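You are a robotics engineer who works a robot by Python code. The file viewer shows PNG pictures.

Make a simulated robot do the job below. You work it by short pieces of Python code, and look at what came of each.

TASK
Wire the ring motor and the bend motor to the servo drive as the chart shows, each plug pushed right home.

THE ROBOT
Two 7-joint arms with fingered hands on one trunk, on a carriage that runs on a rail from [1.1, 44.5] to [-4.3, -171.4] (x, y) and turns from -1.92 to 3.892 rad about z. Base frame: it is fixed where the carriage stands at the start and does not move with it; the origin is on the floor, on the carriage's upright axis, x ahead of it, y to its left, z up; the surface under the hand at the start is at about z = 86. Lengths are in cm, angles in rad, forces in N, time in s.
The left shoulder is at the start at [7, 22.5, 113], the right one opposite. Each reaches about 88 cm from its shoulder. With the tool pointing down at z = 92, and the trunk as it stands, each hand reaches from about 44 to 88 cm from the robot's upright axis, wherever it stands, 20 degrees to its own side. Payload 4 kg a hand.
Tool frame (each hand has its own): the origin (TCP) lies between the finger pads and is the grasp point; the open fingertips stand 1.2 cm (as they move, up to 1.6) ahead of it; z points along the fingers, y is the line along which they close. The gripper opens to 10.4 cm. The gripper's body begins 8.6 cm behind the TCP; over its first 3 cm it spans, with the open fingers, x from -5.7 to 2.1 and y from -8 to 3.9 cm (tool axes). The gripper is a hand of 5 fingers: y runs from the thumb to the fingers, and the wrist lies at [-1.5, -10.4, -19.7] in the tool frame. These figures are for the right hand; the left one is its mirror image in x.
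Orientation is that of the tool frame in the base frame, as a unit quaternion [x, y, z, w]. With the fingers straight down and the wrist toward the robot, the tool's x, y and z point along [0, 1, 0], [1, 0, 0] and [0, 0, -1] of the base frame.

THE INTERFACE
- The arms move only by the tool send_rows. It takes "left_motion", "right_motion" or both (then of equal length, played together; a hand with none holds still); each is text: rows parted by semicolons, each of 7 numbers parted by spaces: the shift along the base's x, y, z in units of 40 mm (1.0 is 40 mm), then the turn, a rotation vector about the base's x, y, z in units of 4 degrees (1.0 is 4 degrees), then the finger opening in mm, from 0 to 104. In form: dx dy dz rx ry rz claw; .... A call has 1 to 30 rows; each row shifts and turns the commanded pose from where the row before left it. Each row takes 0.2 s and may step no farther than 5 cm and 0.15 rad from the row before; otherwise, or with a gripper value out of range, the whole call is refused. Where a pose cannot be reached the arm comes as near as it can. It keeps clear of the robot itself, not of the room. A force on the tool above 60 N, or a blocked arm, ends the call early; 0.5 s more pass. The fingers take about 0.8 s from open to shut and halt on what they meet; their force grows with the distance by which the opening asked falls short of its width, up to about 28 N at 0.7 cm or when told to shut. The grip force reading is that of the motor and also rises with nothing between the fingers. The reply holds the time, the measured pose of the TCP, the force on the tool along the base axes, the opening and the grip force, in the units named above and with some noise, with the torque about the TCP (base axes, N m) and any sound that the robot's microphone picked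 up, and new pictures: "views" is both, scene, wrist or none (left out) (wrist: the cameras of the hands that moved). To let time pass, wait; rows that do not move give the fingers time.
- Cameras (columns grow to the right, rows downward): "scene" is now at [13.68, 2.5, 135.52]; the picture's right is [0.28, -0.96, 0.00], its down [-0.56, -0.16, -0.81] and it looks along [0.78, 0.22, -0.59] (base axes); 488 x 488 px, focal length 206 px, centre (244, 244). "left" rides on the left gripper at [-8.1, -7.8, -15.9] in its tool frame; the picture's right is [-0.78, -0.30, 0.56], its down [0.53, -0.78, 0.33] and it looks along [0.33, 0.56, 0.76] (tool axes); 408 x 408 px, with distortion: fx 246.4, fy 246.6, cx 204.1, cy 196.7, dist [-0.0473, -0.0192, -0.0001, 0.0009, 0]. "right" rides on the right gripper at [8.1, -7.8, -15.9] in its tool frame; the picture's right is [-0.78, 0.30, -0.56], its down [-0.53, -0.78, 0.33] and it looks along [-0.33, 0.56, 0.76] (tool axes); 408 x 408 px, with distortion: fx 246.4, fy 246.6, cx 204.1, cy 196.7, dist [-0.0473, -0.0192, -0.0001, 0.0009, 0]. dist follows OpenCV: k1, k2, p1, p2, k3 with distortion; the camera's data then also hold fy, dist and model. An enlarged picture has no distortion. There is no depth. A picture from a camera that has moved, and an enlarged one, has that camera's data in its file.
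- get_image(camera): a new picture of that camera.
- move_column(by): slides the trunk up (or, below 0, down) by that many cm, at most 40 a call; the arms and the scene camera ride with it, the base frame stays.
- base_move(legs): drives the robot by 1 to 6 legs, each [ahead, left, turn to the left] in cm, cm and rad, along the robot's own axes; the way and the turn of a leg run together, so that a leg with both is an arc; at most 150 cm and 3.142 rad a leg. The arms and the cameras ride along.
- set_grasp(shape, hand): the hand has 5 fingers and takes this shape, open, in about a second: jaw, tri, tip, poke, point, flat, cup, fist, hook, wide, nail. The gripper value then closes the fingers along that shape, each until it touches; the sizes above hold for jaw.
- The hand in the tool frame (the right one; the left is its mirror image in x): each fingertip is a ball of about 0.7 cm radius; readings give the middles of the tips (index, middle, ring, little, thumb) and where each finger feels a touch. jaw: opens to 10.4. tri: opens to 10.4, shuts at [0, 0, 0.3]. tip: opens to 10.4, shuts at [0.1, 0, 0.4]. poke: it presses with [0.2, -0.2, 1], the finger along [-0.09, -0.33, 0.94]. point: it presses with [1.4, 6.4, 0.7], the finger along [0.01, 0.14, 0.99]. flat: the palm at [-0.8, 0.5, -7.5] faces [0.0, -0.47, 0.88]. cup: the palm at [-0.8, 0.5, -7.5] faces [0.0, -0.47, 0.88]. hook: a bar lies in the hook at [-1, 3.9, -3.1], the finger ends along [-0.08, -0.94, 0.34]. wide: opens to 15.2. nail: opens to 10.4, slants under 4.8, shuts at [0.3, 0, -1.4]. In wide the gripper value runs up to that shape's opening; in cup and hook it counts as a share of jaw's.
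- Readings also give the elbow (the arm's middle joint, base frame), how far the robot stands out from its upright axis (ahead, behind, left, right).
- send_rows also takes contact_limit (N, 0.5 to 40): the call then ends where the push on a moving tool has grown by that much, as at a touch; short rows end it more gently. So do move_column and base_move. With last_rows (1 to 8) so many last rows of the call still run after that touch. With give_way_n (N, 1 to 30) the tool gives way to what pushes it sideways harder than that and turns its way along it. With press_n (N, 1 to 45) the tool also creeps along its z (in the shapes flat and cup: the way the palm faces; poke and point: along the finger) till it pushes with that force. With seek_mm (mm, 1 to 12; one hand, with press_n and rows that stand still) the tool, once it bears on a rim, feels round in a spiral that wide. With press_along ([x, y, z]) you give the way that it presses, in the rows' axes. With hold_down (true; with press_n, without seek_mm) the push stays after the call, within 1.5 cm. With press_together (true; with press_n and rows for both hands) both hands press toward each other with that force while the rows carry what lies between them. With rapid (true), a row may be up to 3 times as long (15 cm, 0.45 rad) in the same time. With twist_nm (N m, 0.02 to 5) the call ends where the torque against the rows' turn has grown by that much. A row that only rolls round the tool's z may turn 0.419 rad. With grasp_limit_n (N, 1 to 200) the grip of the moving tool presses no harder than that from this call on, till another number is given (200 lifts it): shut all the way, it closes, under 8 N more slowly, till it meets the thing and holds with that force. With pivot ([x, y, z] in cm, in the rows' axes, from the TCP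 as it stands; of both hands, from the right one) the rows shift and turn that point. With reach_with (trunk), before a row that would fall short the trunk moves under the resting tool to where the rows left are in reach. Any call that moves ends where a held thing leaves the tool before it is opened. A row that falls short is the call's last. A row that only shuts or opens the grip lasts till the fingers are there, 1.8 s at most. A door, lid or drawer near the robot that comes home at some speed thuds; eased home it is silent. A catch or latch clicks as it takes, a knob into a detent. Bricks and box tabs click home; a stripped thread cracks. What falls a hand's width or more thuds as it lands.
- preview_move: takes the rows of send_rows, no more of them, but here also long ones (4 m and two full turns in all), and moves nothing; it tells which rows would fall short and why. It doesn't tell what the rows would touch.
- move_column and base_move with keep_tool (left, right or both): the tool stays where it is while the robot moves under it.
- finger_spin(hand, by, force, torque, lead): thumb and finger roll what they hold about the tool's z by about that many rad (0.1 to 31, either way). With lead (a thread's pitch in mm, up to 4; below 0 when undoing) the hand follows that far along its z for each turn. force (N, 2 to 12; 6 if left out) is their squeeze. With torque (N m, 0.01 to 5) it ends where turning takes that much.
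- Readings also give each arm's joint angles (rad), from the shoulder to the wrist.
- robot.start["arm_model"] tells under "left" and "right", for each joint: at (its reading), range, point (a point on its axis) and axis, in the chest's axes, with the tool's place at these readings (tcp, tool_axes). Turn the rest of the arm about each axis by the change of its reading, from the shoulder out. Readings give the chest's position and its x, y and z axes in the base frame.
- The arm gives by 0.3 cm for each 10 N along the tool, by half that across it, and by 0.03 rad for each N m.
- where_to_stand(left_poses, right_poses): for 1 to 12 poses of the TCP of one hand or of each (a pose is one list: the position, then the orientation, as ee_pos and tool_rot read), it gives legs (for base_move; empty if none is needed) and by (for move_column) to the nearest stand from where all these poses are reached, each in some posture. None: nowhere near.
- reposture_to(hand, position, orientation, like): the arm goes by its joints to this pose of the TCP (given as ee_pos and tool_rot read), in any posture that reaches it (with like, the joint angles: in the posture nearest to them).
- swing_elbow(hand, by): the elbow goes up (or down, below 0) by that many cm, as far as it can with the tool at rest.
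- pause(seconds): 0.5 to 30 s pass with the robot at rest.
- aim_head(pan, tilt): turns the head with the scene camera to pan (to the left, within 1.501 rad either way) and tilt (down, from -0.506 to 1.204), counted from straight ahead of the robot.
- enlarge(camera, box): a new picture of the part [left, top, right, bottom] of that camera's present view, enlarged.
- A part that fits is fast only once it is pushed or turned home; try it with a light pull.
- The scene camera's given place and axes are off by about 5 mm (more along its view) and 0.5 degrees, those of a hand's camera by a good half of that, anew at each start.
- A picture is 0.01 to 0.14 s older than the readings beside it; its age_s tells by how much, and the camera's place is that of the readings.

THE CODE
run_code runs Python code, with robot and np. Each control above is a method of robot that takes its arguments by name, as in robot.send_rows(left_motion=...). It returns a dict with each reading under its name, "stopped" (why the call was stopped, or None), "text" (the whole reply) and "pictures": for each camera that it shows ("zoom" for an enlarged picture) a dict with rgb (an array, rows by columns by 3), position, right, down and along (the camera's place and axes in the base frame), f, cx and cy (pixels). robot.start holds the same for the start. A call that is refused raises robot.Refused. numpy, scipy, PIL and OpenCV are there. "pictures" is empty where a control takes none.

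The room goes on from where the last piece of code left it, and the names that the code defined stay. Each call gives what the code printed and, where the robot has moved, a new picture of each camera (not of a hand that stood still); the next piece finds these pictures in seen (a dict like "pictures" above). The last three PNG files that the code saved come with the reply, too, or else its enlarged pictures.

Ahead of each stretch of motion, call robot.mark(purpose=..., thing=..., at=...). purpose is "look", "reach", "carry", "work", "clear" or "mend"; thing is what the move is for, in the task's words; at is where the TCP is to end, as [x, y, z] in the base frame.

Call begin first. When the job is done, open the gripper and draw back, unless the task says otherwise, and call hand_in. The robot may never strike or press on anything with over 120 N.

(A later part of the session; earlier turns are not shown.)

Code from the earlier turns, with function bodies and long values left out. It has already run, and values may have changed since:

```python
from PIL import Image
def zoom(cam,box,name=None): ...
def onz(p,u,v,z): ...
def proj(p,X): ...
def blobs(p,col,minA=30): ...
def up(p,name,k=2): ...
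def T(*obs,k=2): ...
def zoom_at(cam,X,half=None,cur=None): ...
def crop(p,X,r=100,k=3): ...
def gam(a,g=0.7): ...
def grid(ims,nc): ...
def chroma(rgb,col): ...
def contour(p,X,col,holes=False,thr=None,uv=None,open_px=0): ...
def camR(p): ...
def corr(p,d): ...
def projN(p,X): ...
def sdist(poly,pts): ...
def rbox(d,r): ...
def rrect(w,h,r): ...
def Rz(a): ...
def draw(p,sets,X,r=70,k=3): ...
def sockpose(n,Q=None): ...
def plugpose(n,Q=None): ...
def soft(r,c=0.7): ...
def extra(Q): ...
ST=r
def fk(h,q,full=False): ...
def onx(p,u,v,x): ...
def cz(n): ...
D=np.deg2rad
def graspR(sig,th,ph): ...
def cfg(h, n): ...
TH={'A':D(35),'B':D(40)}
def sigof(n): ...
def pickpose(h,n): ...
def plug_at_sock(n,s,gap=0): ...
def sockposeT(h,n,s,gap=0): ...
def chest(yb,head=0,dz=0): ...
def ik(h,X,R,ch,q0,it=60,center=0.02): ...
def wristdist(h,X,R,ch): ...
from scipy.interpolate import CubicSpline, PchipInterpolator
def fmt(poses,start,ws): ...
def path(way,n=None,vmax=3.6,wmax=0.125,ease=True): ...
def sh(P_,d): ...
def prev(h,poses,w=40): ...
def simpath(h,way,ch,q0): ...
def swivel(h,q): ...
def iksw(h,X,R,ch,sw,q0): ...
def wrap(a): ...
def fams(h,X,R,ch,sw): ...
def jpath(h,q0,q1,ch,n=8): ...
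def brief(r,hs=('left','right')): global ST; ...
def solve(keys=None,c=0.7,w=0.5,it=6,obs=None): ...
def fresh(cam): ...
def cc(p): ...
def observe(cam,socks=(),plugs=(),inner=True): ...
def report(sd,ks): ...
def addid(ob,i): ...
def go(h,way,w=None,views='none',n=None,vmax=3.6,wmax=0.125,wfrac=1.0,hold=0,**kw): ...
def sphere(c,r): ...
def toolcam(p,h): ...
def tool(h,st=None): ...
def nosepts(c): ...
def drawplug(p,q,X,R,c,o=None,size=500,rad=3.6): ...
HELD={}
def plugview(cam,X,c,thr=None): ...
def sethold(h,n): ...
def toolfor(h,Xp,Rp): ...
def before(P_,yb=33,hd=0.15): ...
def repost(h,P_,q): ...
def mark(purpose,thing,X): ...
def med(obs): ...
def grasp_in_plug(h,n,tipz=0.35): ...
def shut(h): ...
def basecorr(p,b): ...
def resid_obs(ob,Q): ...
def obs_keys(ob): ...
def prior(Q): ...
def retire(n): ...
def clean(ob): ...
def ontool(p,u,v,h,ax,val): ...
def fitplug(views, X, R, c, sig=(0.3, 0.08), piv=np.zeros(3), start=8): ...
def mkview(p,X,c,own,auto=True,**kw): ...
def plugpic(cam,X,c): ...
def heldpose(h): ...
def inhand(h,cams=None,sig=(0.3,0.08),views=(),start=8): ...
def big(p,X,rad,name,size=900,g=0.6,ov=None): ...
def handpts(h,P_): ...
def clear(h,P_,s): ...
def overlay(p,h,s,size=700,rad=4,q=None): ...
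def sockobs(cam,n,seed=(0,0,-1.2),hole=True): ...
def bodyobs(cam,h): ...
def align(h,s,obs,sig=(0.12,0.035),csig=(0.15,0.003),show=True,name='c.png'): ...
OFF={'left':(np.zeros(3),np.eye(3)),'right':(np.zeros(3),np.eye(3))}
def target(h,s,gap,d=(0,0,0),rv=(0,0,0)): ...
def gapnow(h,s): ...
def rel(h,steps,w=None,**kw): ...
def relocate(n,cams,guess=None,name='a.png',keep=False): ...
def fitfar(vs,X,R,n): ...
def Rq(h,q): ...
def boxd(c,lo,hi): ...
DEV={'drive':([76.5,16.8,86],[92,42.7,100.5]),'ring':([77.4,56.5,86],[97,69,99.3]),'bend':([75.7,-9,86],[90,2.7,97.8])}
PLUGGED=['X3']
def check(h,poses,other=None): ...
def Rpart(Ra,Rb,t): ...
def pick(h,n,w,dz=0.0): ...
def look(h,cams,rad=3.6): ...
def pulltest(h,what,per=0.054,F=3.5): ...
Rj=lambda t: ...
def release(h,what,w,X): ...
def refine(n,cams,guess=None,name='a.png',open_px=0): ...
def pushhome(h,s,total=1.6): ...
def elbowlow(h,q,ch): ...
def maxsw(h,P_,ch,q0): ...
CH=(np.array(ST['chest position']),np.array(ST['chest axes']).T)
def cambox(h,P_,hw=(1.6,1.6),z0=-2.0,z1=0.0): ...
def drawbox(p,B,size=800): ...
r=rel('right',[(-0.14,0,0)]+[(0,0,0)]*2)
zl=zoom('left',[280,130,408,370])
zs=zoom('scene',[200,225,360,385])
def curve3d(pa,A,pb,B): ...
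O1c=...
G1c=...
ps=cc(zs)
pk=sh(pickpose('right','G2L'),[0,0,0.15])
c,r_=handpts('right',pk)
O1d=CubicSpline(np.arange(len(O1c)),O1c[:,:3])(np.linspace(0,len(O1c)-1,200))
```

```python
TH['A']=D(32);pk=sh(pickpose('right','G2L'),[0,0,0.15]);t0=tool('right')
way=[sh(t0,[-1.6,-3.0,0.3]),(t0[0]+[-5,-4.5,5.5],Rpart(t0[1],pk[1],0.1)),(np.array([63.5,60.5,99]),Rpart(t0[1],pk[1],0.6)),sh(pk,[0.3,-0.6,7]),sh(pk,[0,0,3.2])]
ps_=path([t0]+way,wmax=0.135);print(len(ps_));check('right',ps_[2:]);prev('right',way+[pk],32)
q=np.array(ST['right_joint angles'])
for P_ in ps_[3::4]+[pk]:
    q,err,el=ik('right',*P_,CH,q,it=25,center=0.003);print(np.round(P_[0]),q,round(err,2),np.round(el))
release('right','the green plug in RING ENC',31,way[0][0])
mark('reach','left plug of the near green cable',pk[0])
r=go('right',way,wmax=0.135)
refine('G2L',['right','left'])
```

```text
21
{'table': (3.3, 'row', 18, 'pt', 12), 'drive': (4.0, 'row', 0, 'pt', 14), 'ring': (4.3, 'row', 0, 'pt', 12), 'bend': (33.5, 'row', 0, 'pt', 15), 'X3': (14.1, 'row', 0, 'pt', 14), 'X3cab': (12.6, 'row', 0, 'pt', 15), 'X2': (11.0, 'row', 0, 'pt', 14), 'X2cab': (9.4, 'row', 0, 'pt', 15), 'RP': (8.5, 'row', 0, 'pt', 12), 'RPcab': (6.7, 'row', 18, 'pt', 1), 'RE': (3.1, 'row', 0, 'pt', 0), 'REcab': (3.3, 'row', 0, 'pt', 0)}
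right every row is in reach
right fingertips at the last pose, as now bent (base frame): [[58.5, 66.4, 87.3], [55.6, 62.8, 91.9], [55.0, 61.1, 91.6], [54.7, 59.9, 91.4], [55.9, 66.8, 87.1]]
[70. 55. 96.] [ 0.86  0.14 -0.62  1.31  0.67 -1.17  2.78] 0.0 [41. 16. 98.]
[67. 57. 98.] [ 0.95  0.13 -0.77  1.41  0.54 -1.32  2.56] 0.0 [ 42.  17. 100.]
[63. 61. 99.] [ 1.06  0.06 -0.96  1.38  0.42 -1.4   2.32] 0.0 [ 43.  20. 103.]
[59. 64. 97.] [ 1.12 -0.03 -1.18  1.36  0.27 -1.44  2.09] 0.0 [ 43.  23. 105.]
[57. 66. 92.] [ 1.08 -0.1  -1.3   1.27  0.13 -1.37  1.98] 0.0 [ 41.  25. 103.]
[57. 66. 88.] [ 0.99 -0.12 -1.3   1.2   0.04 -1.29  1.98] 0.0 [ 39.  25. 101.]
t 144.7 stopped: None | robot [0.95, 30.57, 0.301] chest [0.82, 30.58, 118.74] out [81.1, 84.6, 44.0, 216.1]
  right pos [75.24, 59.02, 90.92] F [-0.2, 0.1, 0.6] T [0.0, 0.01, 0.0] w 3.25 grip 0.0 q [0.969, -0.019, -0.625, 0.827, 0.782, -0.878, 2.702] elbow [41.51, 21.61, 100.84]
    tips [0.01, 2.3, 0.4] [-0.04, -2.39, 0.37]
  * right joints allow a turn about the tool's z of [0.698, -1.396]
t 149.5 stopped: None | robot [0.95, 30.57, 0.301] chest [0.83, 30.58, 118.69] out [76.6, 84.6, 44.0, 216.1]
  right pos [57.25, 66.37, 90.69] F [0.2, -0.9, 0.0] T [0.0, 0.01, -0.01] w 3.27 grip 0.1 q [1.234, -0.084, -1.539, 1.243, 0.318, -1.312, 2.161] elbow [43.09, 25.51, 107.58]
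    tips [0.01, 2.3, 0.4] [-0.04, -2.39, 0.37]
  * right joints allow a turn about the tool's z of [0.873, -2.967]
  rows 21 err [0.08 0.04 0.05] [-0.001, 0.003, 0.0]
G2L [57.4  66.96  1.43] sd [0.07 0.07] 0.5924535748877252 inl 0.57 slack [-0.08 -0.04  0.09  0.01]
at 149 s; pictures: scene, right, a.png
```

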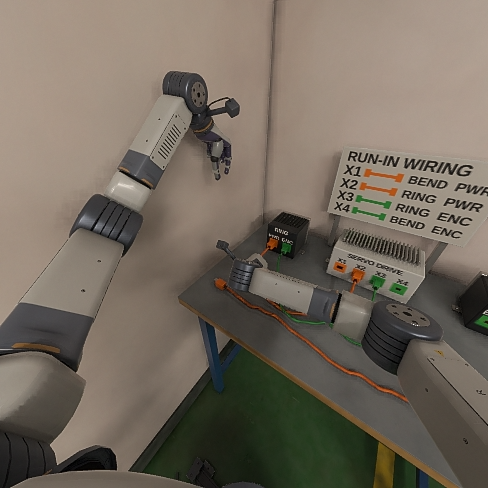

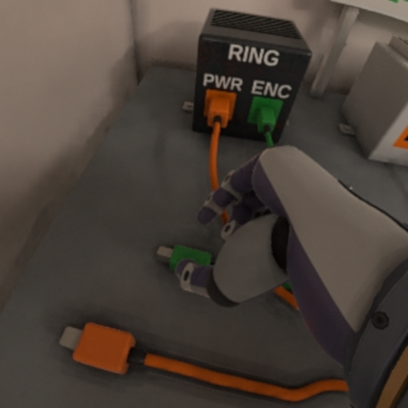

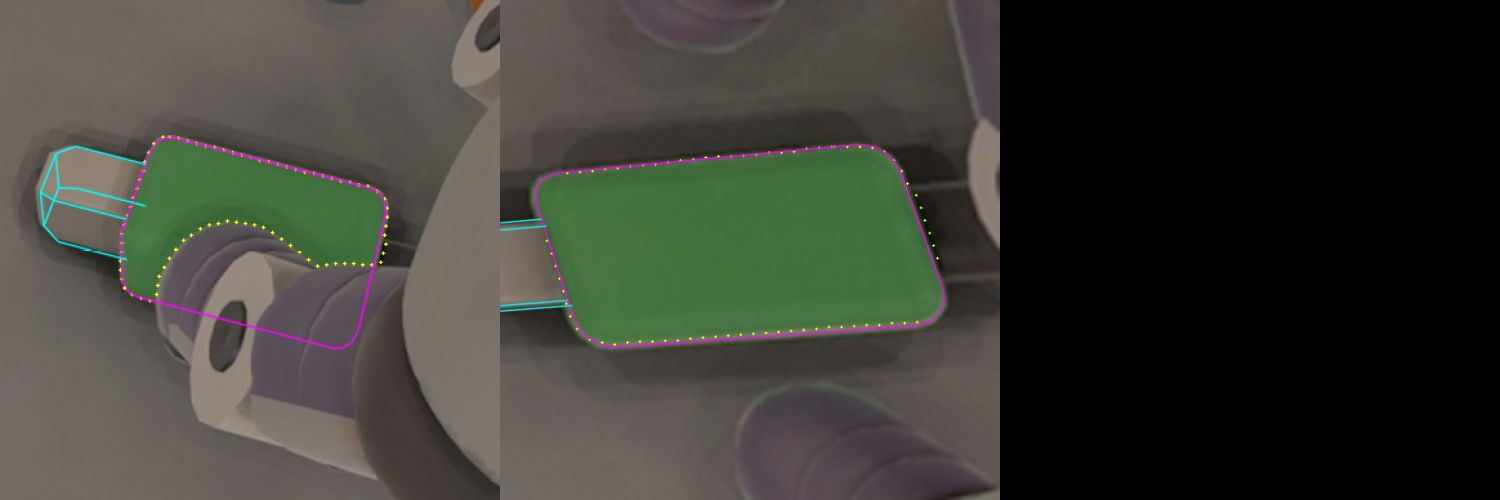

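```python
if pick('right','G2L',31,dz=0.13):
    ims=inhand('right',['right','left']);print(HELD['right']);Image.fromarray(grid(ims,2)).save('a.png')
    t0=tool('right');sk=target('right','X4',5.0)
    yaw=lambda a:Rz(-a)@t0[1]
    way=[(np.array([52.,65.5,90.0]),yaw(0.1)),(np.array([43.,60,93.5]),yaw(0.5)),(np.array([42.,46,98]),Rpart(yaw(0.9),sk[1],0.15)),(np.array([50.,29,101]),Rpart(yaw(1.1),sk[1],0.55)),(np.array([63.,21.5,96]),sk[1]),sk]
    ps_=path([t0]+way);print(len(ps_));check('right',ps_[2:]+[target('right','X4',0)]);prev('right',way+[target('right','X4',-1)],0)
    q=np.array(ST['right_joint angles'])
    for P_ in ps_[2::3]+[target('right','X4',0)]:
        q,err,el=ik('right',*P_,CH,q,it=25,center=0.003);print(np.round(P_[0]),q,round(err,2),np.round(el),'wrist',np.round(P_[0]+P_[1]@[-1.5,-10.44,-19.7]))
```

```text
t 151.2 stopped: None | robot [0.95, 30.57, 0.301] chest [0.75, 30.57, 118.61] out [76.6, 84.6, 44.0, 216.1]
  right pos [57.28, 66.29, 87.51] F [-0.8, -1.3, 3.2] T [0.01, 0.11, 0.02] w 3.3 grip 0.1 q [1.19, -0.098, -1.576, 1.194, 0.279, -1.271, 2.203] elbow [42.68, 25.76, 106.18]
    tips [0.01, 2.3, 0.4] [0.06, -2.46, 0.3]
  * right_touch [None, None, None, None, [-0.52, -2.4, 1.13]]
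  * right joints allow a turn about the tool's z of [0.698, -2.793]
  rows 4 err [ 0.02 -0.12  0.15] [0.0, 0.003, 0.001]
t 152.8 stopped: None | robot [0.95, 30.57, 0.301] chest [0.76, 30.56, 118.6] out [76.6, 84.6, 44.0, 216.1]
  right pos [57.31, 66.42, 87.49] F [-0.1, 0.4, 1.7] T [0.02, 0.02, -0.02] w 1.05 grip 14.6 q [1.189, -0.098, -1.58, 1.192, 0.271, -1.267, 2.208] elbow [42.48, 25.86, 106.04]
    tips [0.38, 1.06, 0.45] [0.09, -1.64, 0.35]
  * left_mean force [-0.07, -0.13, 0.09]
  * right_mean force [-0.65, -0.22, 2.3]
  * right_touch [[0.43, 0.74, 0.39], None, None, None, [0.07, -1.22, 0.39]]
  * right joints allow a turn about the tool's z of [0.698, -2.793]
 in hand: shift [0.16 0.29 0.48] turn deg [-3.34 -4.    9.82] sd [0.02 0.05 0.09] [0.81 1.16 0.46] inl 0.58 slack [-0.    0.    0.04 -0.12]
('G2L', array([ 0.51, -0.4 ,  0.49]), array([[ 0.87, -0.18,  0.47],
       [-0.24, -0.97,  0.07],
       [ 0.44, -0.17, -0.88]]))
28
{'table': (1.5, 'row', 26, 'pt', 2), 'drive': (1.0, 'row', 26, 'pt', 12), 'ring': (22.1, 'row', 0, 'pt', 2), 'bend': (1.0, 'row', 26, 'pt', 14), 'X3': (4.0, 'row', 26, 'pt', 12), 'X3cab': (4.4, 'row', 25, 'pt', 12), 'X2': (9.6, 'row', 26, 'pt', 12), 'X2cab': (10.4, 'row', 25, 'pt', 12), 'RP': (19.0, 'row', 0, 'pt', 2), 'RPcab': (11.5, 'row', 0, 'pt', 1), 'RE': (19.1, 'row', 0, 'pt', 2), 'REcab': (11.9, 'row', 0, 'pt', 2)}
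right right hand would fall short: row 3, 4, 5 (row 3: joint 6, 7 at its end (1 is at the shoulder); short by 13.0 cm and 0.471 rad; another posture of the arm reaches the last pose; with reach_with the robot looks for a place from which the rows are in reach)
right fingertips at the last pose, as now bent (base frame): [[75.5, 20.5, 89.3], [72.0, 16.3, 92.0], [70.3, 16.4, 92.7], [69.1, 16.4, 93.0], [75.7, 20.8, 92.0]]
[52. 66. 90.] [ 1.13 -0.12 -1.5   1.35  0.18 -1.53  2.24] 0.0 [ 41.  26. 105.] wrist [ 37.  58. 104.]
[44. 61. 93.] [ 1.03 -0.25 -1.46  1.51  0.09 -2.01  2.45] 3.65 [ 38.  30. 102.] wrist [ 27.  59. 107.]
[42. 53. 96.] [ 1.35 -0.14 -1.61  1.77  0.76 -2.01  3.  ] 14.92 [ 43.  27. 112.] wrist [ 26.  55. 112.]
[42. 43. 99.] [ 1.25  0.09 -1.4   2.17  0.85 -2.01  3.  ] 32.3 [ 45.  20. 108.] wrist [ 29.  45. 116.]
[ 46.  34. 100.] [ 1.01  0.44 -0.97  2.4   0.83 -2.01  3.  ] 25.44 [ 44.   7. 103.] wrist [ 35.  32. 120.]
[ 51.  28. 101.] [ 0.66  0.63 -0.42  2.34  0.91 -2.01  3.  ] 8.47 [38. -1. 98.] wrist [ 42.  21. 120.]
[57. 23. 99.] [ 0.39  0.76 -0.11  2.14  1.12 -1.7   2.98] 0.0 [32. -8. 97.] wrist [ 49.  12. 116.]
[64. 21. 95.] [ 0.31  0.71  0.    1.84  1.28 -1.47  2.77] 0.0 [30. -7. 95.] wrist [ 56.   6. 109.]
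[68. 21. 91.] [ 0.39  0.68 -0.07  1.61  1.26 -1.4   2.61] 0.0 [32. -5. 95.] wrist [ 60.   5. 105.]
[74. 21. 91.] [ 0.57  0.64 -0.15  1.34  1.26 -1.39  2.49] 0.0 [36. -3. 97.] wrist [ 66.   5. 105.]
at 153 s; pictures: scene, right, a.png
```

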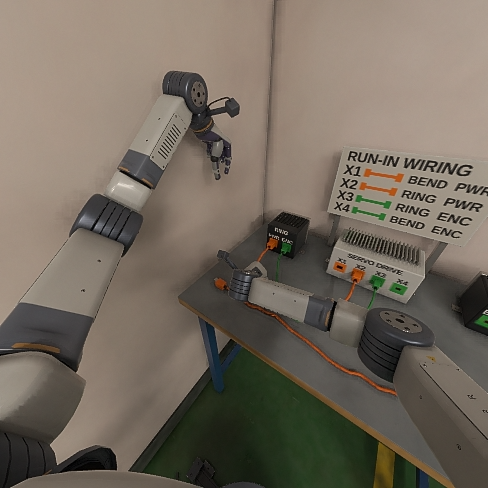

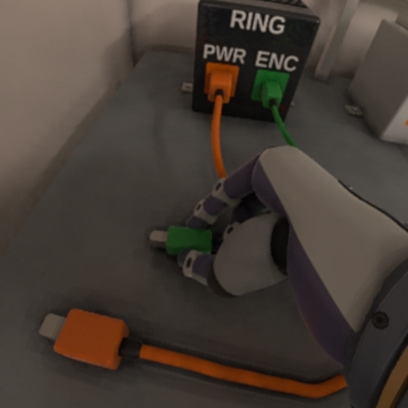

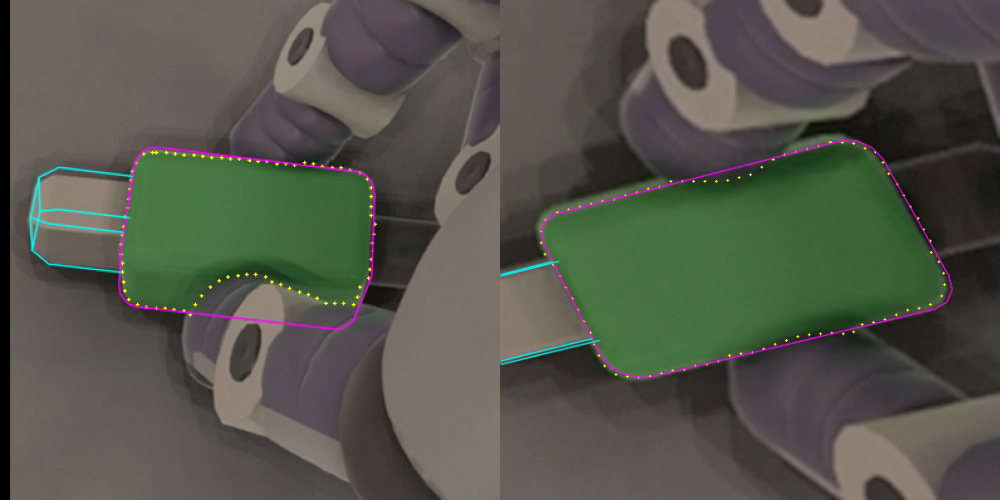

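```python
t0=tool('right');sk=target('right','X4',5.0)
def sim(h,way,every=3):
    ps_=path([tool(h)]+way);q=np.array(ST[h+'_joint angles']);s=1 if h=='left' else -1
    for i,P_ in enumerate(ps_):
        q,err,el=ik(h,*P_,CH,q,it=12,center=0.004)
        if i%every==every-1 or i==len(ps_)-1: print(i,np.round(P_[0]),q,round(err,2),'elbow',np.round(el),'wrist',np.round(P_[0]+P_[1]@[1.5*s,-10.44,-19.7]))
way1=[(np.array([52.,65.5,90.0]),t0[1]),(np.array([44.,61,93]),t0[1]),(np.array([42.5,55,100]),t0[1])]
way2=[(np.array([51.,38,106]),Rpart(t0[1],sk[1],0.2)),(np.array([59.,25,103]),Rpart(t0[1],sk[1],0.65)),(np.array([65.,21,95]),sk[1]),sk]
sim('right',way1+way2);prev('right',way1+way2,0)
```

```text
2 [53. 66. 90.] [ 1.13 -0.08 -1.51  1.37  0.2  -1.43  2.19] 0.0 elbow [ 42.  25. 105.] wrist [ 38.  57. 104.]
5 [45. 62. 92.] [ 1.05 -0.04 -1.47  1.71  0.12 -1.73  2.2 ] 0.0 elbow [ 41.  23. 102.] wrist [ 30.  53. 107.]
8 [ 43.  56. 100.] [ 1.06  0.05 -1.34  2.03  0.16 -1.98  2.11] 0.0 elbow [ 43.  21. 103.] wrist [ 28.  47. 114.]
11 [ 46.  47. 104.] [ 1.08  0.29 -1.13  2.26  0.38 -2.01  2.2 ] 1.21 elbow [ 45.  13. 104.] wrist [ 32.  38. 119.]
14 [ 51.  38. 106.] [ 0.99  0.56 -0.84  2.33  0.61 -1.92  2.2 ] 0.0 elbow [ 44.   3. 104.] wrist [ 38.  29. 122.]
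17 [ 54.  32. 106.] [ 0.84  0.73 -0.59  2.3   0.83 -1.8   2.33] 0.0 elbow [ 40.  -4. 103.] wrist [ 43.  22. 122.]
20 [ 57.  28. 104.] [ 0.67  0.86 -0.38  2.21  1.03 -1.66  2.46] 0.0 elbow [ 37.  -8. 102.] wrist [ 47.  16. 121.]
23 [ 60.  24. 102.] [ 0.53  0.9  -0.25  2.08  1.18 -1.54  2.59] 0.0 elbow [ 34. -10. 101.] wrist [ 51.  11. 118.]
26 [62. 22. 99.] [ 0.4   0.89 -0.15  1.95  1.29 -1.43  2.7 ] 0.0 elbow [ 32. -11. 100.] wrist [ 54.   8. 114.]
29 [65. 21. 95.] [ 0.34  0.82 -0.12  1.79  1.36 -1.35  2.77] 0.0 elbow [31. -9. 98.] wrist [ 57.   5. 109.]
32 [68. 21. 91.] [ 0.4   0.77 -0.18  1.61  1.34 -1.31  2.64] 0.0 elbow [32. -8. 97.] wrist [ 60.   5. 105.]
33 [69. 21. 91.] [ 0.42  0.76 -0.19  1.57  1.34 -1.3   2.61] 0.0 elbow [32. -7. 97.] wrist [ 61.   5. 105.]
right every row is in reach
right fingertips at the last pose, as now bent (base frame): [[69.5, 20.7, 89.3], [66.0, 16.4, 92.0], [64.3, 16.6, 92.7], [63.1, 16.6, 93.0], [69.7, 20.9, 92.0]]
at 153 s; pictures: scene
```

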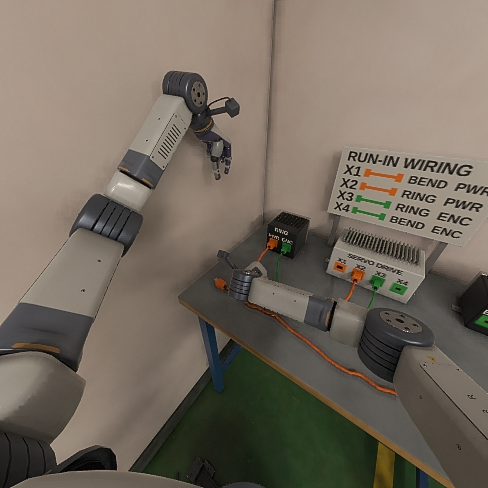

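```python
p=fresh('scene');up(p,'a.png',2);p=fresh('right');up(p,'b.png',2);p=fresh('left');up(p,'c.png',2)
print(tool('right'),HELD['right'],OFF)
```

```text
(array([57.28, 66.39, 87.55]), array([[ 0.12,  0.97,  0.22],
       [ 0.84, -0.22,  0.5 ],
       [ 0.53,  0.12, -0.84]])) ('G2L', array([ 0.51, -0.4 ,  0.49]), array([[ 0.87, -0.18,  0.47],
       [-0.24, -0.97,  0.07],
       [ 0.44, -0.17, -0.88]])) {'left': (array([-0.02,  0.01, -0.08]), array([[ 1., -0.,  0.],
       [ 0.,  1.,  0.],
       [-0., -0.,  1.]])), 'right': (array([0., 0., 0.]), array([[1., 0., 0.],
       [0., 1., 0.],
       [0., 0., 1.]]))}
at 153 s; pictures: a.png, b.png, c.png
```

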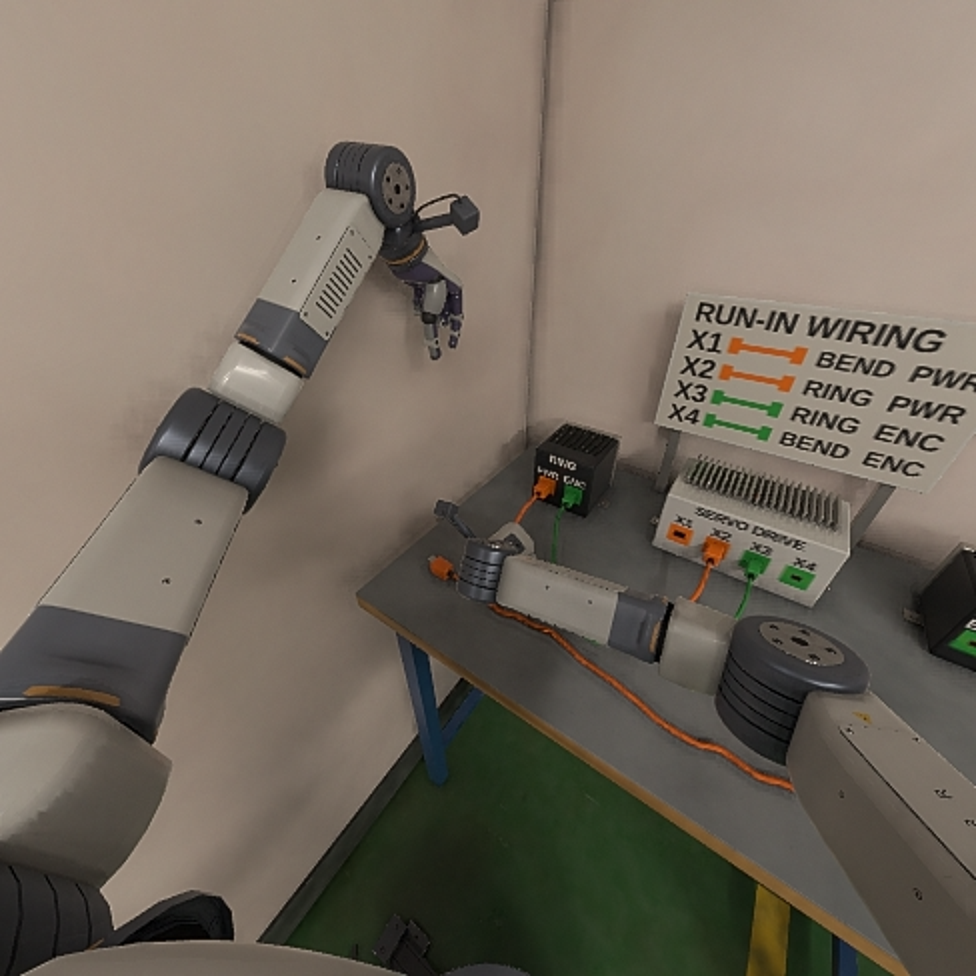

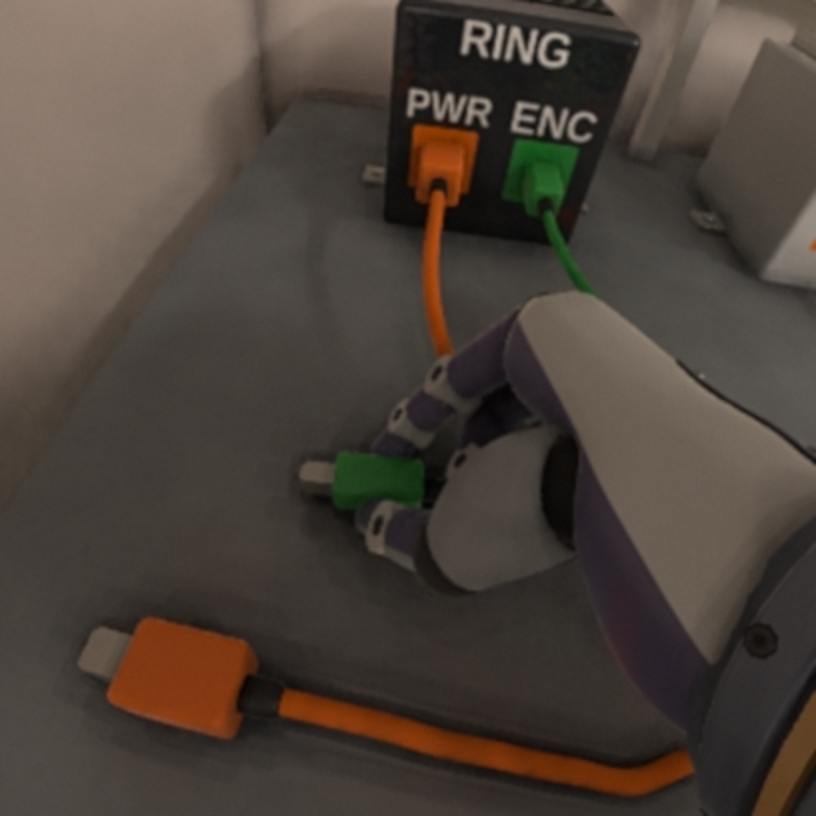

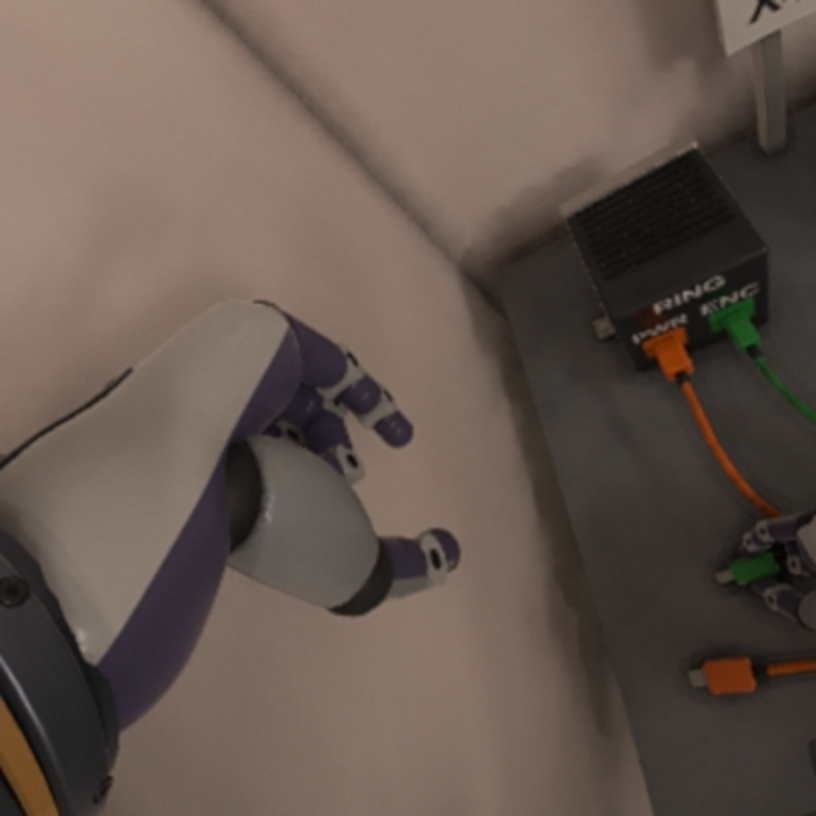

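```python
mark('carry','bend ENC cable (green) plug to X4',target('right','X4',2.2)[0])
r=go('right',way1,vmax=3.0)
ims=inhand('right');Image.fromarray(grid(ims,1)).save('c.png')
p=fresh('scene');up(p,'a.png',2)
```

```text
t 155.4 stopped: None | robot [0.95, 30.57, 0.301] chest [0.8, 30.61, 118.61] out [76.6, 84.6, 44.0, 216.1]
  right pos [42.49, 54.96, 99.8] F [-0.1, -0.2, -0.1] T [0.0, 0.03, -0.02] w 0.64 grip 12.3 q [1.265, 0.094, -1.478, 2.054, 0.368, -1.937, 2.325] elbow [45.41, 19.79, 108.61]
    tips [0.12, 0.98, 0.55] [-0.21, -1.58, 0.34]
  * right_touch [[0.03, 0.57, 0.39], None, None, None, [-0.12, -1.19, 0.47]]
  * right joints allow a turn about the tool's z of [0.524, -5.061]
  rows 10 err [-0.08 -0.05 -0.11] [-0.0, 0.001, -0.001]
 in hand: shift [-0.2   0.18 -0.13] turn deg [-0.1  -1.44 -0.98] sd [0.04 0.09 0.16] [4.46 3.03 1.83] inl 0.50 slack [-0. -0.]
at 156 s; pictures: scene, right, c.png, a.png
```

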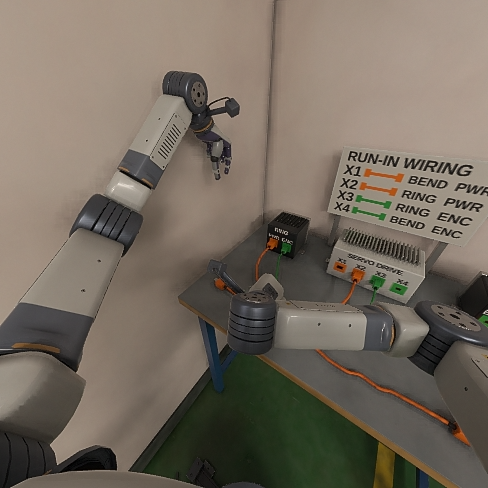

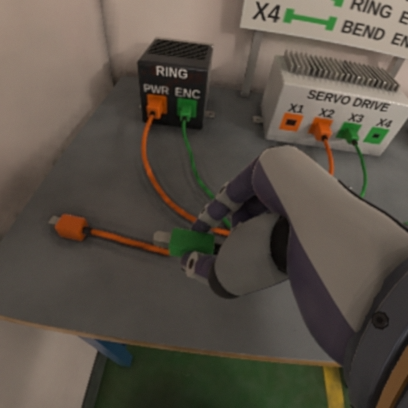

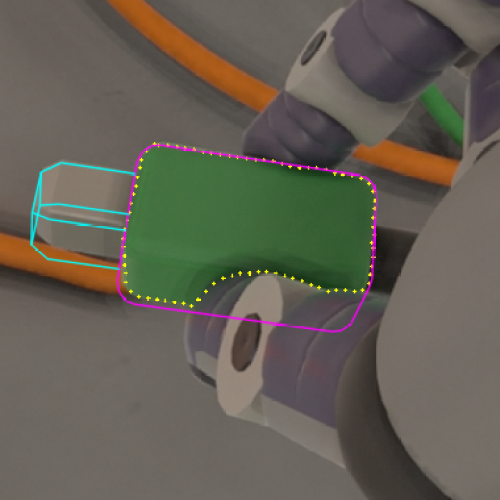

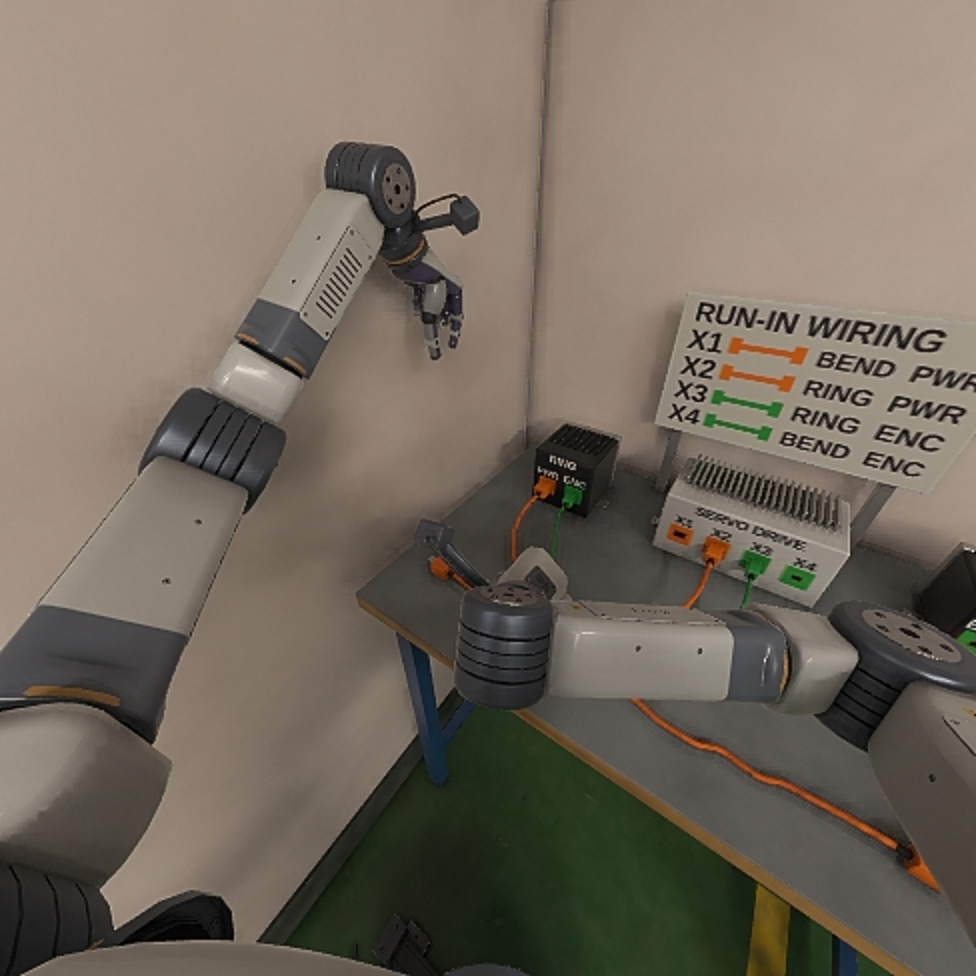

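```python
p=fresh('left');up(p,'a.png',2)
sk=target('right','X4',5.0)
way2=way2[:2]+[(way2[2][0],sk[1]),sk]
sim('right',way2)
ps=path([tool('right')]+way2);print(len(ps));check('right',ps);prev('right',ps,0)
check('right',[target('right','X4',g) for g in (2.2,0)])
print(DEV)
```

```text
2 [ 45.  49. 102.] [ 1.22  0.27 -1.32  2.19  0.43 -1.95  2.31] 0.0 elbow [ 46.  14. 108.] wrist [ 31.  40. 117.]
5 [ 49.  41. 106.] [ 1.16  0.56 -1.06  2.32  0.63 -1.88  2.31] 0.0 elbow [ 46.   4. 108.] wrist [ 36.  32. 121.]
8 [ 53.  34. 106.] [ 1.03  0.79 -0.84  2.32  0.84 -1.73  2.4 ] 0.0 elbow [ 42.  -4. 107.] wrist [ 41.  24. 122.]
11 [ 56.  29. 105.] [ 0.87  0.97 -0.65  2.24  1.04 -1.55  2.52] 0.0 elbow [ 38. -10. 107.] wrist [ 46.  18. 121.]
14 [ 59.  25. 103.] [ 0.71  1.08 -0.52  2.13  1.23 -1.39  2.63] 0.0 elbow [ 35. -13. 107.] wrist [ 50.  13. 119.]
17 [ 61.  23. 100.] [ 0.56  1.11 -0.44  1.99  1.4  -1.23  2.71] 0.0 elbow [ 33. -14. 107.] wrist [ 53.   8. 115.]
20 [65. 21. 96.] [ 0.45  1.06 -0.41  1.8   1.54 -1.1   2.75] 0.0 elbow [ 32. -14. 104.] wrist [ 57.   5. 109.]
23 [69. 21. 91.] [ 0.5   0.96 -0.45  1.59  1.54 -1.1   2.62] 0.0 elbow [ 33. -11. 102.] wrist [ 61.   5. 105.]
24 [69. 21. 91.] [ 0.51  0.93 -0.46  1.55  1.54 -1.1   2.59] 0.0 elbow [ 34. -11. 102.] wrist [ 62.   5. 104.]
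25
{'table': (1.3, 'row', 24, 'pt', 2), 'drive': (5.8, 'row', 24, 'pt', 12), 'ring': (30.6, 'row', 3, 'pt', 1), 'bend': (3.5, 'row', 24, 'pt', 14), 'X3': (5.1, 'row', 24, 'pt', 12), 'X3cab': (4.5, 'row', 24, 'pt', 12), 'X2': (10.3, 'row', 24, 'pt', 12), 'X2cab': (10.5, 'row', 24, 'pt', 12), 'RP': (32.1, 'row', 0, 'pt', 0), 'RPcab': (25.9, 'row', 0, 'pt', 0), 'RE': (30.3, 'row', 2, 'pt', 0), 'REcab': (23.8, 'row', 0, 'pt', 0)}
right every row is in reach
right fingertips at the last pose, as now bent (base frame): [[69.4, 20.8, 89.4], [66.0, 15.6, 91.7], [64.4, 15.9, 92.4], [63.1, 15.9, 92.8], [69.7, 21.0, 92.1]]
{'table': (1.3, 'row', 1, 'pt', 2), 'drive': (0.8, 'row', 1, 'pt', 12), 'ring': (34.9, 'row', 1, 'pt', 12), 'bend': (0.8, 'row', 1, 'pt', 14), 'X3': (4.1, 'row', 1, 'pt', 12), 'X3cab': (4.6, 'row', 0, 'pt', 12), 'X2': (9.8, 'row', 1, 'pt', 12), 'X2cab': (10.5, 'row', 0, 'pt', 12), 'RP': (42.7, 'row', 0, 'pt', 12), 'RPcab': (43.5, 'row', 0, 'pt', 12), 'RE': (37.0, 'row', 0, 'pt', 12), 'REcab': (37.5, 'row', 0, 'pt', 12)}
{'drive': ([76.5, 16.8, 86], [92, 42.7, 100.5]), 'ring': ([77.4, 56.5, 86], [97, 69, 99.3]), 'bend': ([75.7, -9, 86], [90, 2.7, 97.8])}
at 156 s; pictures: scene, a.png
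```

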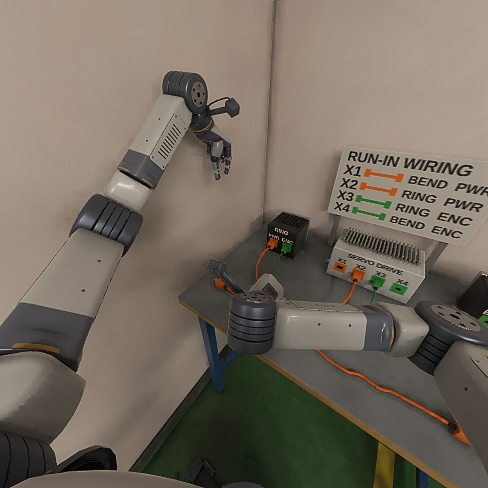

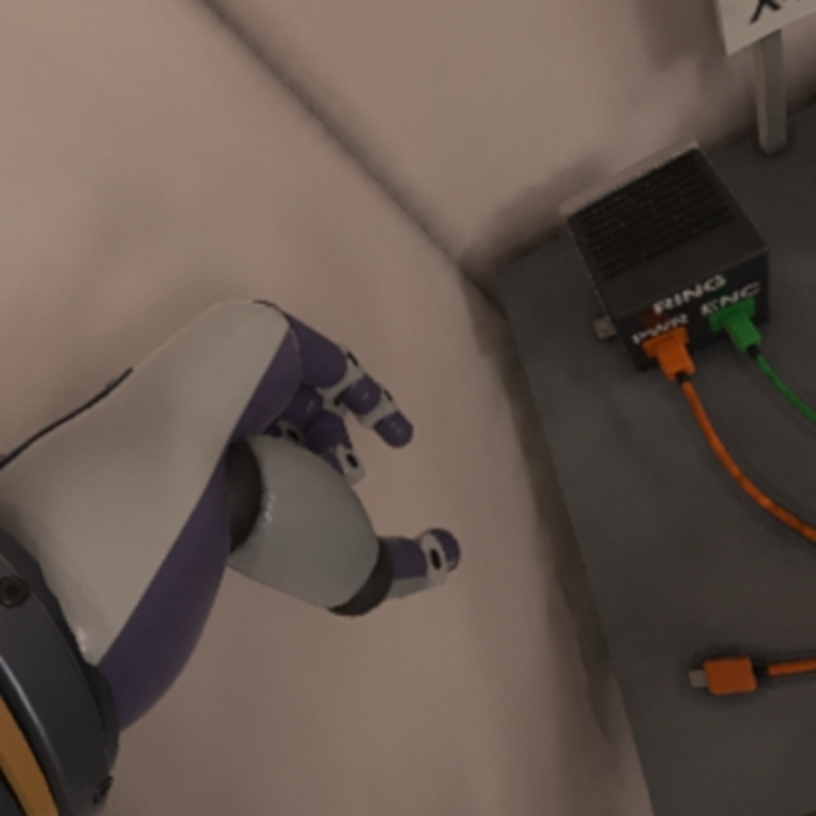

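```python
r=go('right',way2[:2],views='none')
r=robot.aim_head(pan=-0.45,tilt=0.8);p=r['pictures']['scene'];up(p,'a.png',2)
```

```text
t 159.2 stopped: None | robot [0.95, 30.57, 0.301] chest [0.86, 30.63, 118.73] out [76.6, 84.6, 44.0, 216.1]
  right pos [59.13, 24.93, 102.8] F [-0.5, 0.1, -0.9] T [-0.02, 0.0, -0.03] w 0.85 grip 12.9 q [0.819, 1.155, -0.675, 2.119, 1.281, -1.286, 2.662] elbow [34.91, -14.1, 109.5]
    tips [0.05, 1.03, 0.44] [-0.27, -1.66, 0.24]
  * right_touch [[0.01, 0.56, 0.38], None, None, None, [-0.22, -1.15, 0.29]]
  * right joints allow a turn about the tool's z of [0.698, -6.283]
  rows 16 err [ 0.1  -0.06 -0.16] [0.0, -0.003, -0.0]
at 161 s; pictures: scene, right, a.png
```

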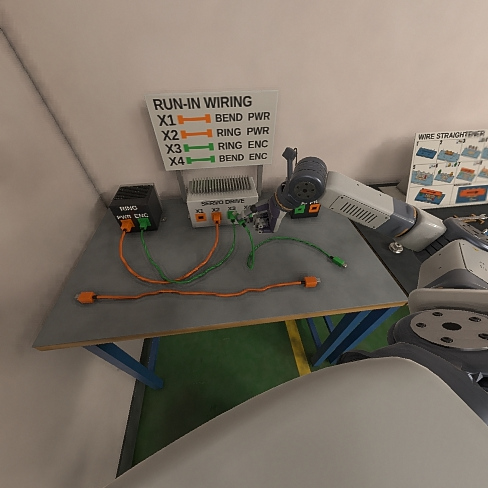

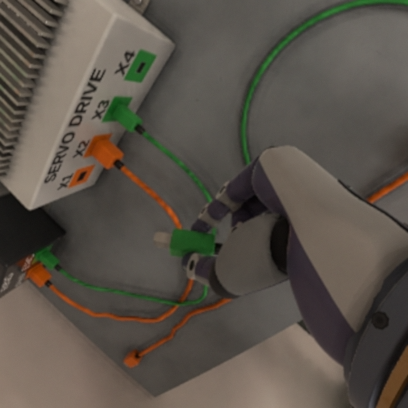

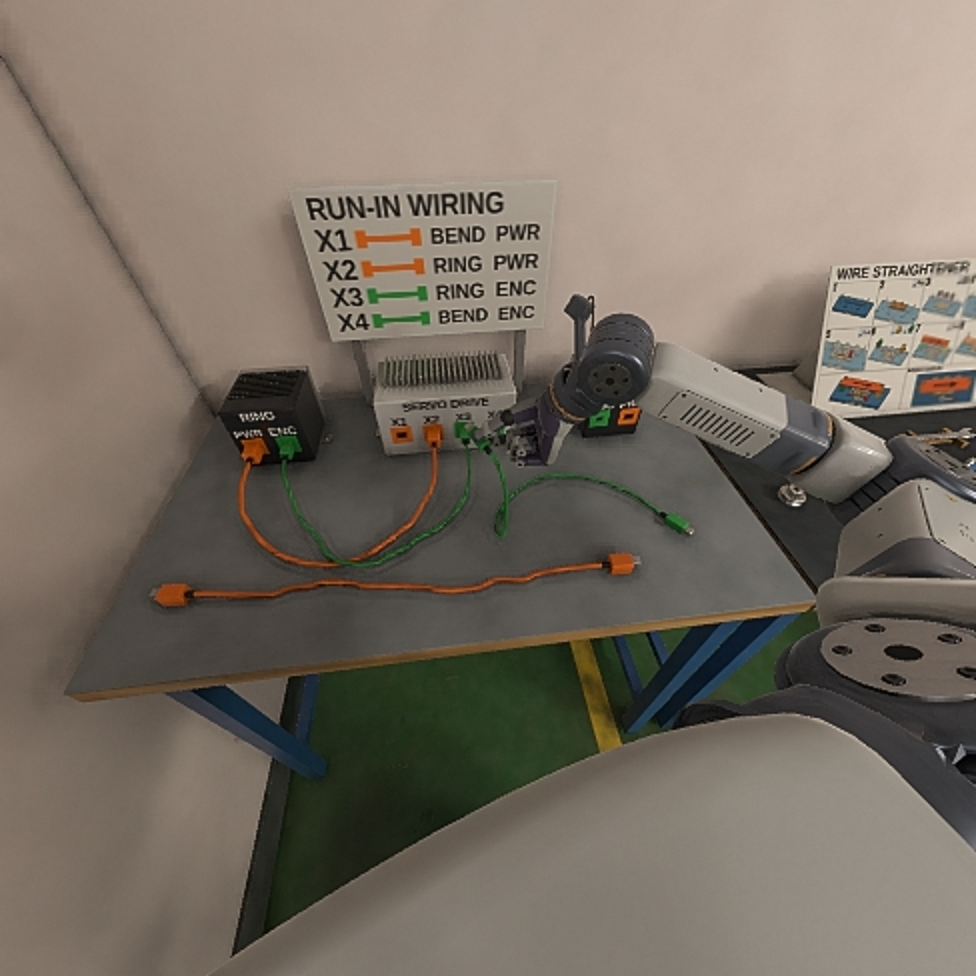

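```python
CH=(np.array(r['chest position']),CH[1])
ims=inhand('right',['right','scene']);Image.fromarray(grid(ims,2)).save('c.png')
pa,fa,pb,fb=look('right',['right','scene'])
print(HELD['right'])
ps=fresh('scene')
for uv in [(678/2,523/2),(622/2,563/2),(173/2,594/2)]: print(onz(cc(dict(ps,cam='scene')),uv,87))
```

```text
in hand: shift [-0.1  -0.22 -0.28] turn deg [-3.02  0.64  2.11] sd [0.02 0.06 0.09] [1.9  1.45 1.44] inl 0.40 slack [-0.    0.    0.11 -0.06]
('G2L', array([ 0.07, -0.33,  0.72]), array([[ 0.87, -0.22,  0.45],
       [-0.25, -0.97,  0.02],
       [ 0.43, -0.13, -0.89]]))
Traceback (most recent call last):
  File "code90", line 6, in <module>
    for uv in [(678/2,523/2),(622/2,563/2),(173/2,594/2)]: print(onz(cc(dict(ps,cam='scene')),uv,87))
                                                                 ~~~^^^^^^^^^^^^^^^^^^^^^^^^^^^^^^^^
TypeError: onz() missing 1 required positional argument: 'z'
at 161 s; pictures: c.png, a.png, b.png
```

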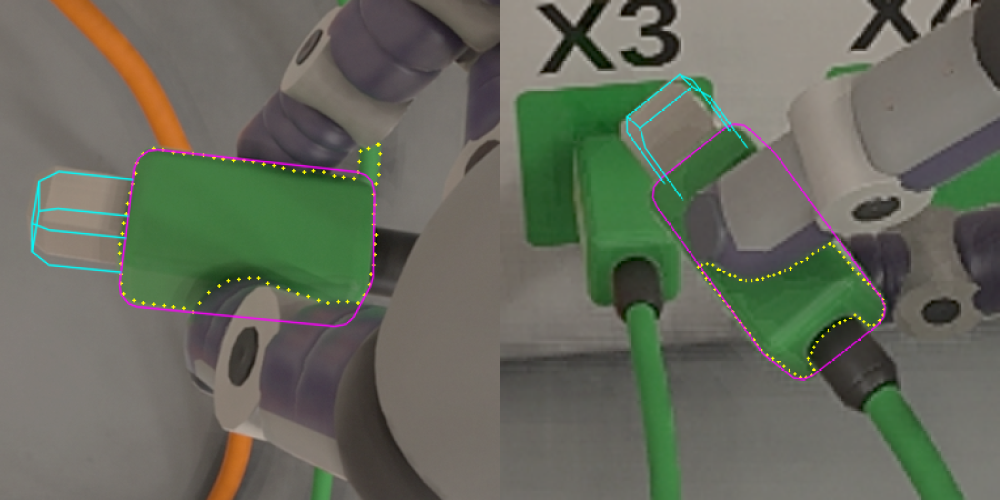

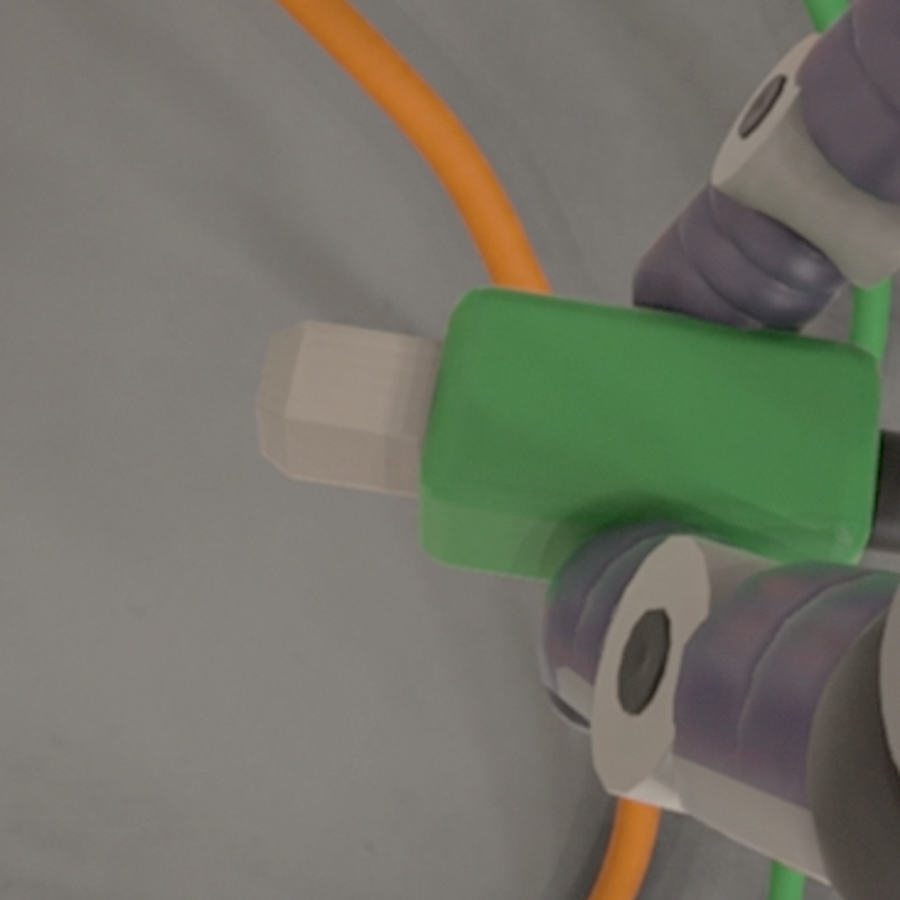

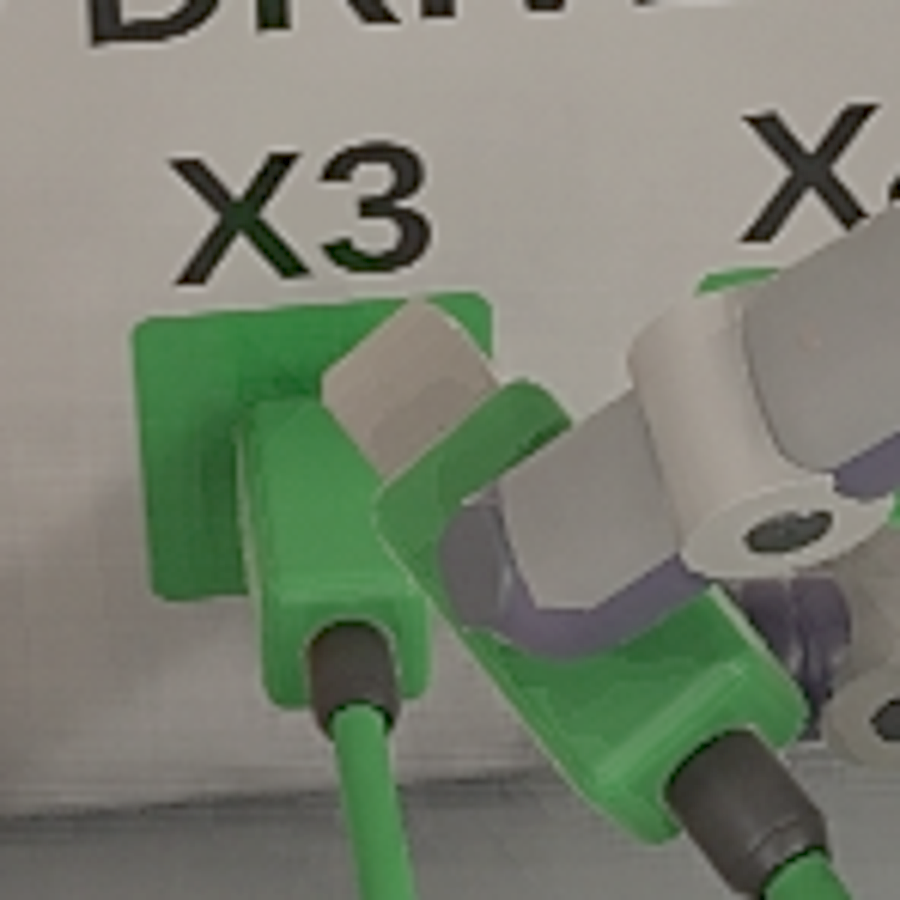

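```python
obs=[(pa,'body',0,fa([(520,292),(600,304),(700,320),(800,337),(850,345),(879,390),(876,450),(871,520),(449,325),(438,370),(425,445),(421,515),(470,567),(540,578)]),True),
(pa,'nose',0,fa([(310,321),(370,329),(435,339),(272,336),(257,400),(261,450),(295,477),(350,485),(412,495)]),True),
(pb,'body',0,fb([(392,483),(440,440),(495,394),(555,403),(410,575),(470,648),(540,740),(585,800),(735,610),(790,680)]),True),
(pb,'nose',0,fb([(345,355),(400,310),(460,330),(488,375),(337,410),(375,468)]),True)]
obs+=sockobs('right','X4')
align('right','X4',obs,sig=(0.2,0.05))
print(HELD['right'])
T=target('right','X4',2.2);print(T)
check('right',[target('right','X4',g) for g in (2.2,0)])
```

```text
nose tip in socket frame [-15.14   6.05  12.71] +- [0.07 0.07 0.11] turn(deg, socket axes) [-29.64 -24.82  22.74]
 in-hand change [ 0.02  0.04 -0.03] [-2.22  2.   -3.94] {'right': [0.036, 0.063, 0.039, -0.002, 0.001, -0.001], 'scene': [-0.007, 0.024, -0.062, -0.0, 0.001, 0.001]}
 hand offset (apparent - true) [ 0.11 -0.05  0.01]
('G2L', array([ 0.06, -0.34,  0.77]), array([[ 0.87, -0.18,  0.47],
       [-0.19, -0.98, -0.02],
       [ 0.46, -0.07, -0.88]]))
(array([72.26, 20.12, 90.69]), array([[ 0.85, -0.19,  0.49],
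       [-0.49,  0.03,  0.87],
       [-0.17, -0.98, -0.07]]))
{'table': (0.9, 'row', 0, 'pt', 3), 'drive': (0.7, 'row', 1, 'pt', 12), 'ring': (35.4, 'row', 1, 'pt', 12), 'bend': (-0.6, 'row', 1, 'pt', 14), 'X3': (4.6, 'row', 1, 'pt', 12), 'X3cab': (5.1, 'row', 0, 'pt', 12), 'X2': (10.2, 'row', 0, 'pt', 12), 'X2cab': (11.0, 'row', 0, 'pt', 12), 'RP': (43.2, 'row', 0, 'pt', 12), 'RPcab': (44.0, 'row', 0, 'pt', 12), 'RE': (37.5, 'row', 0, 'pt', 12), 'REcab': (38.0, 'row', 0, 'pt', 12)}
at 161 s; pictures: c.png
```

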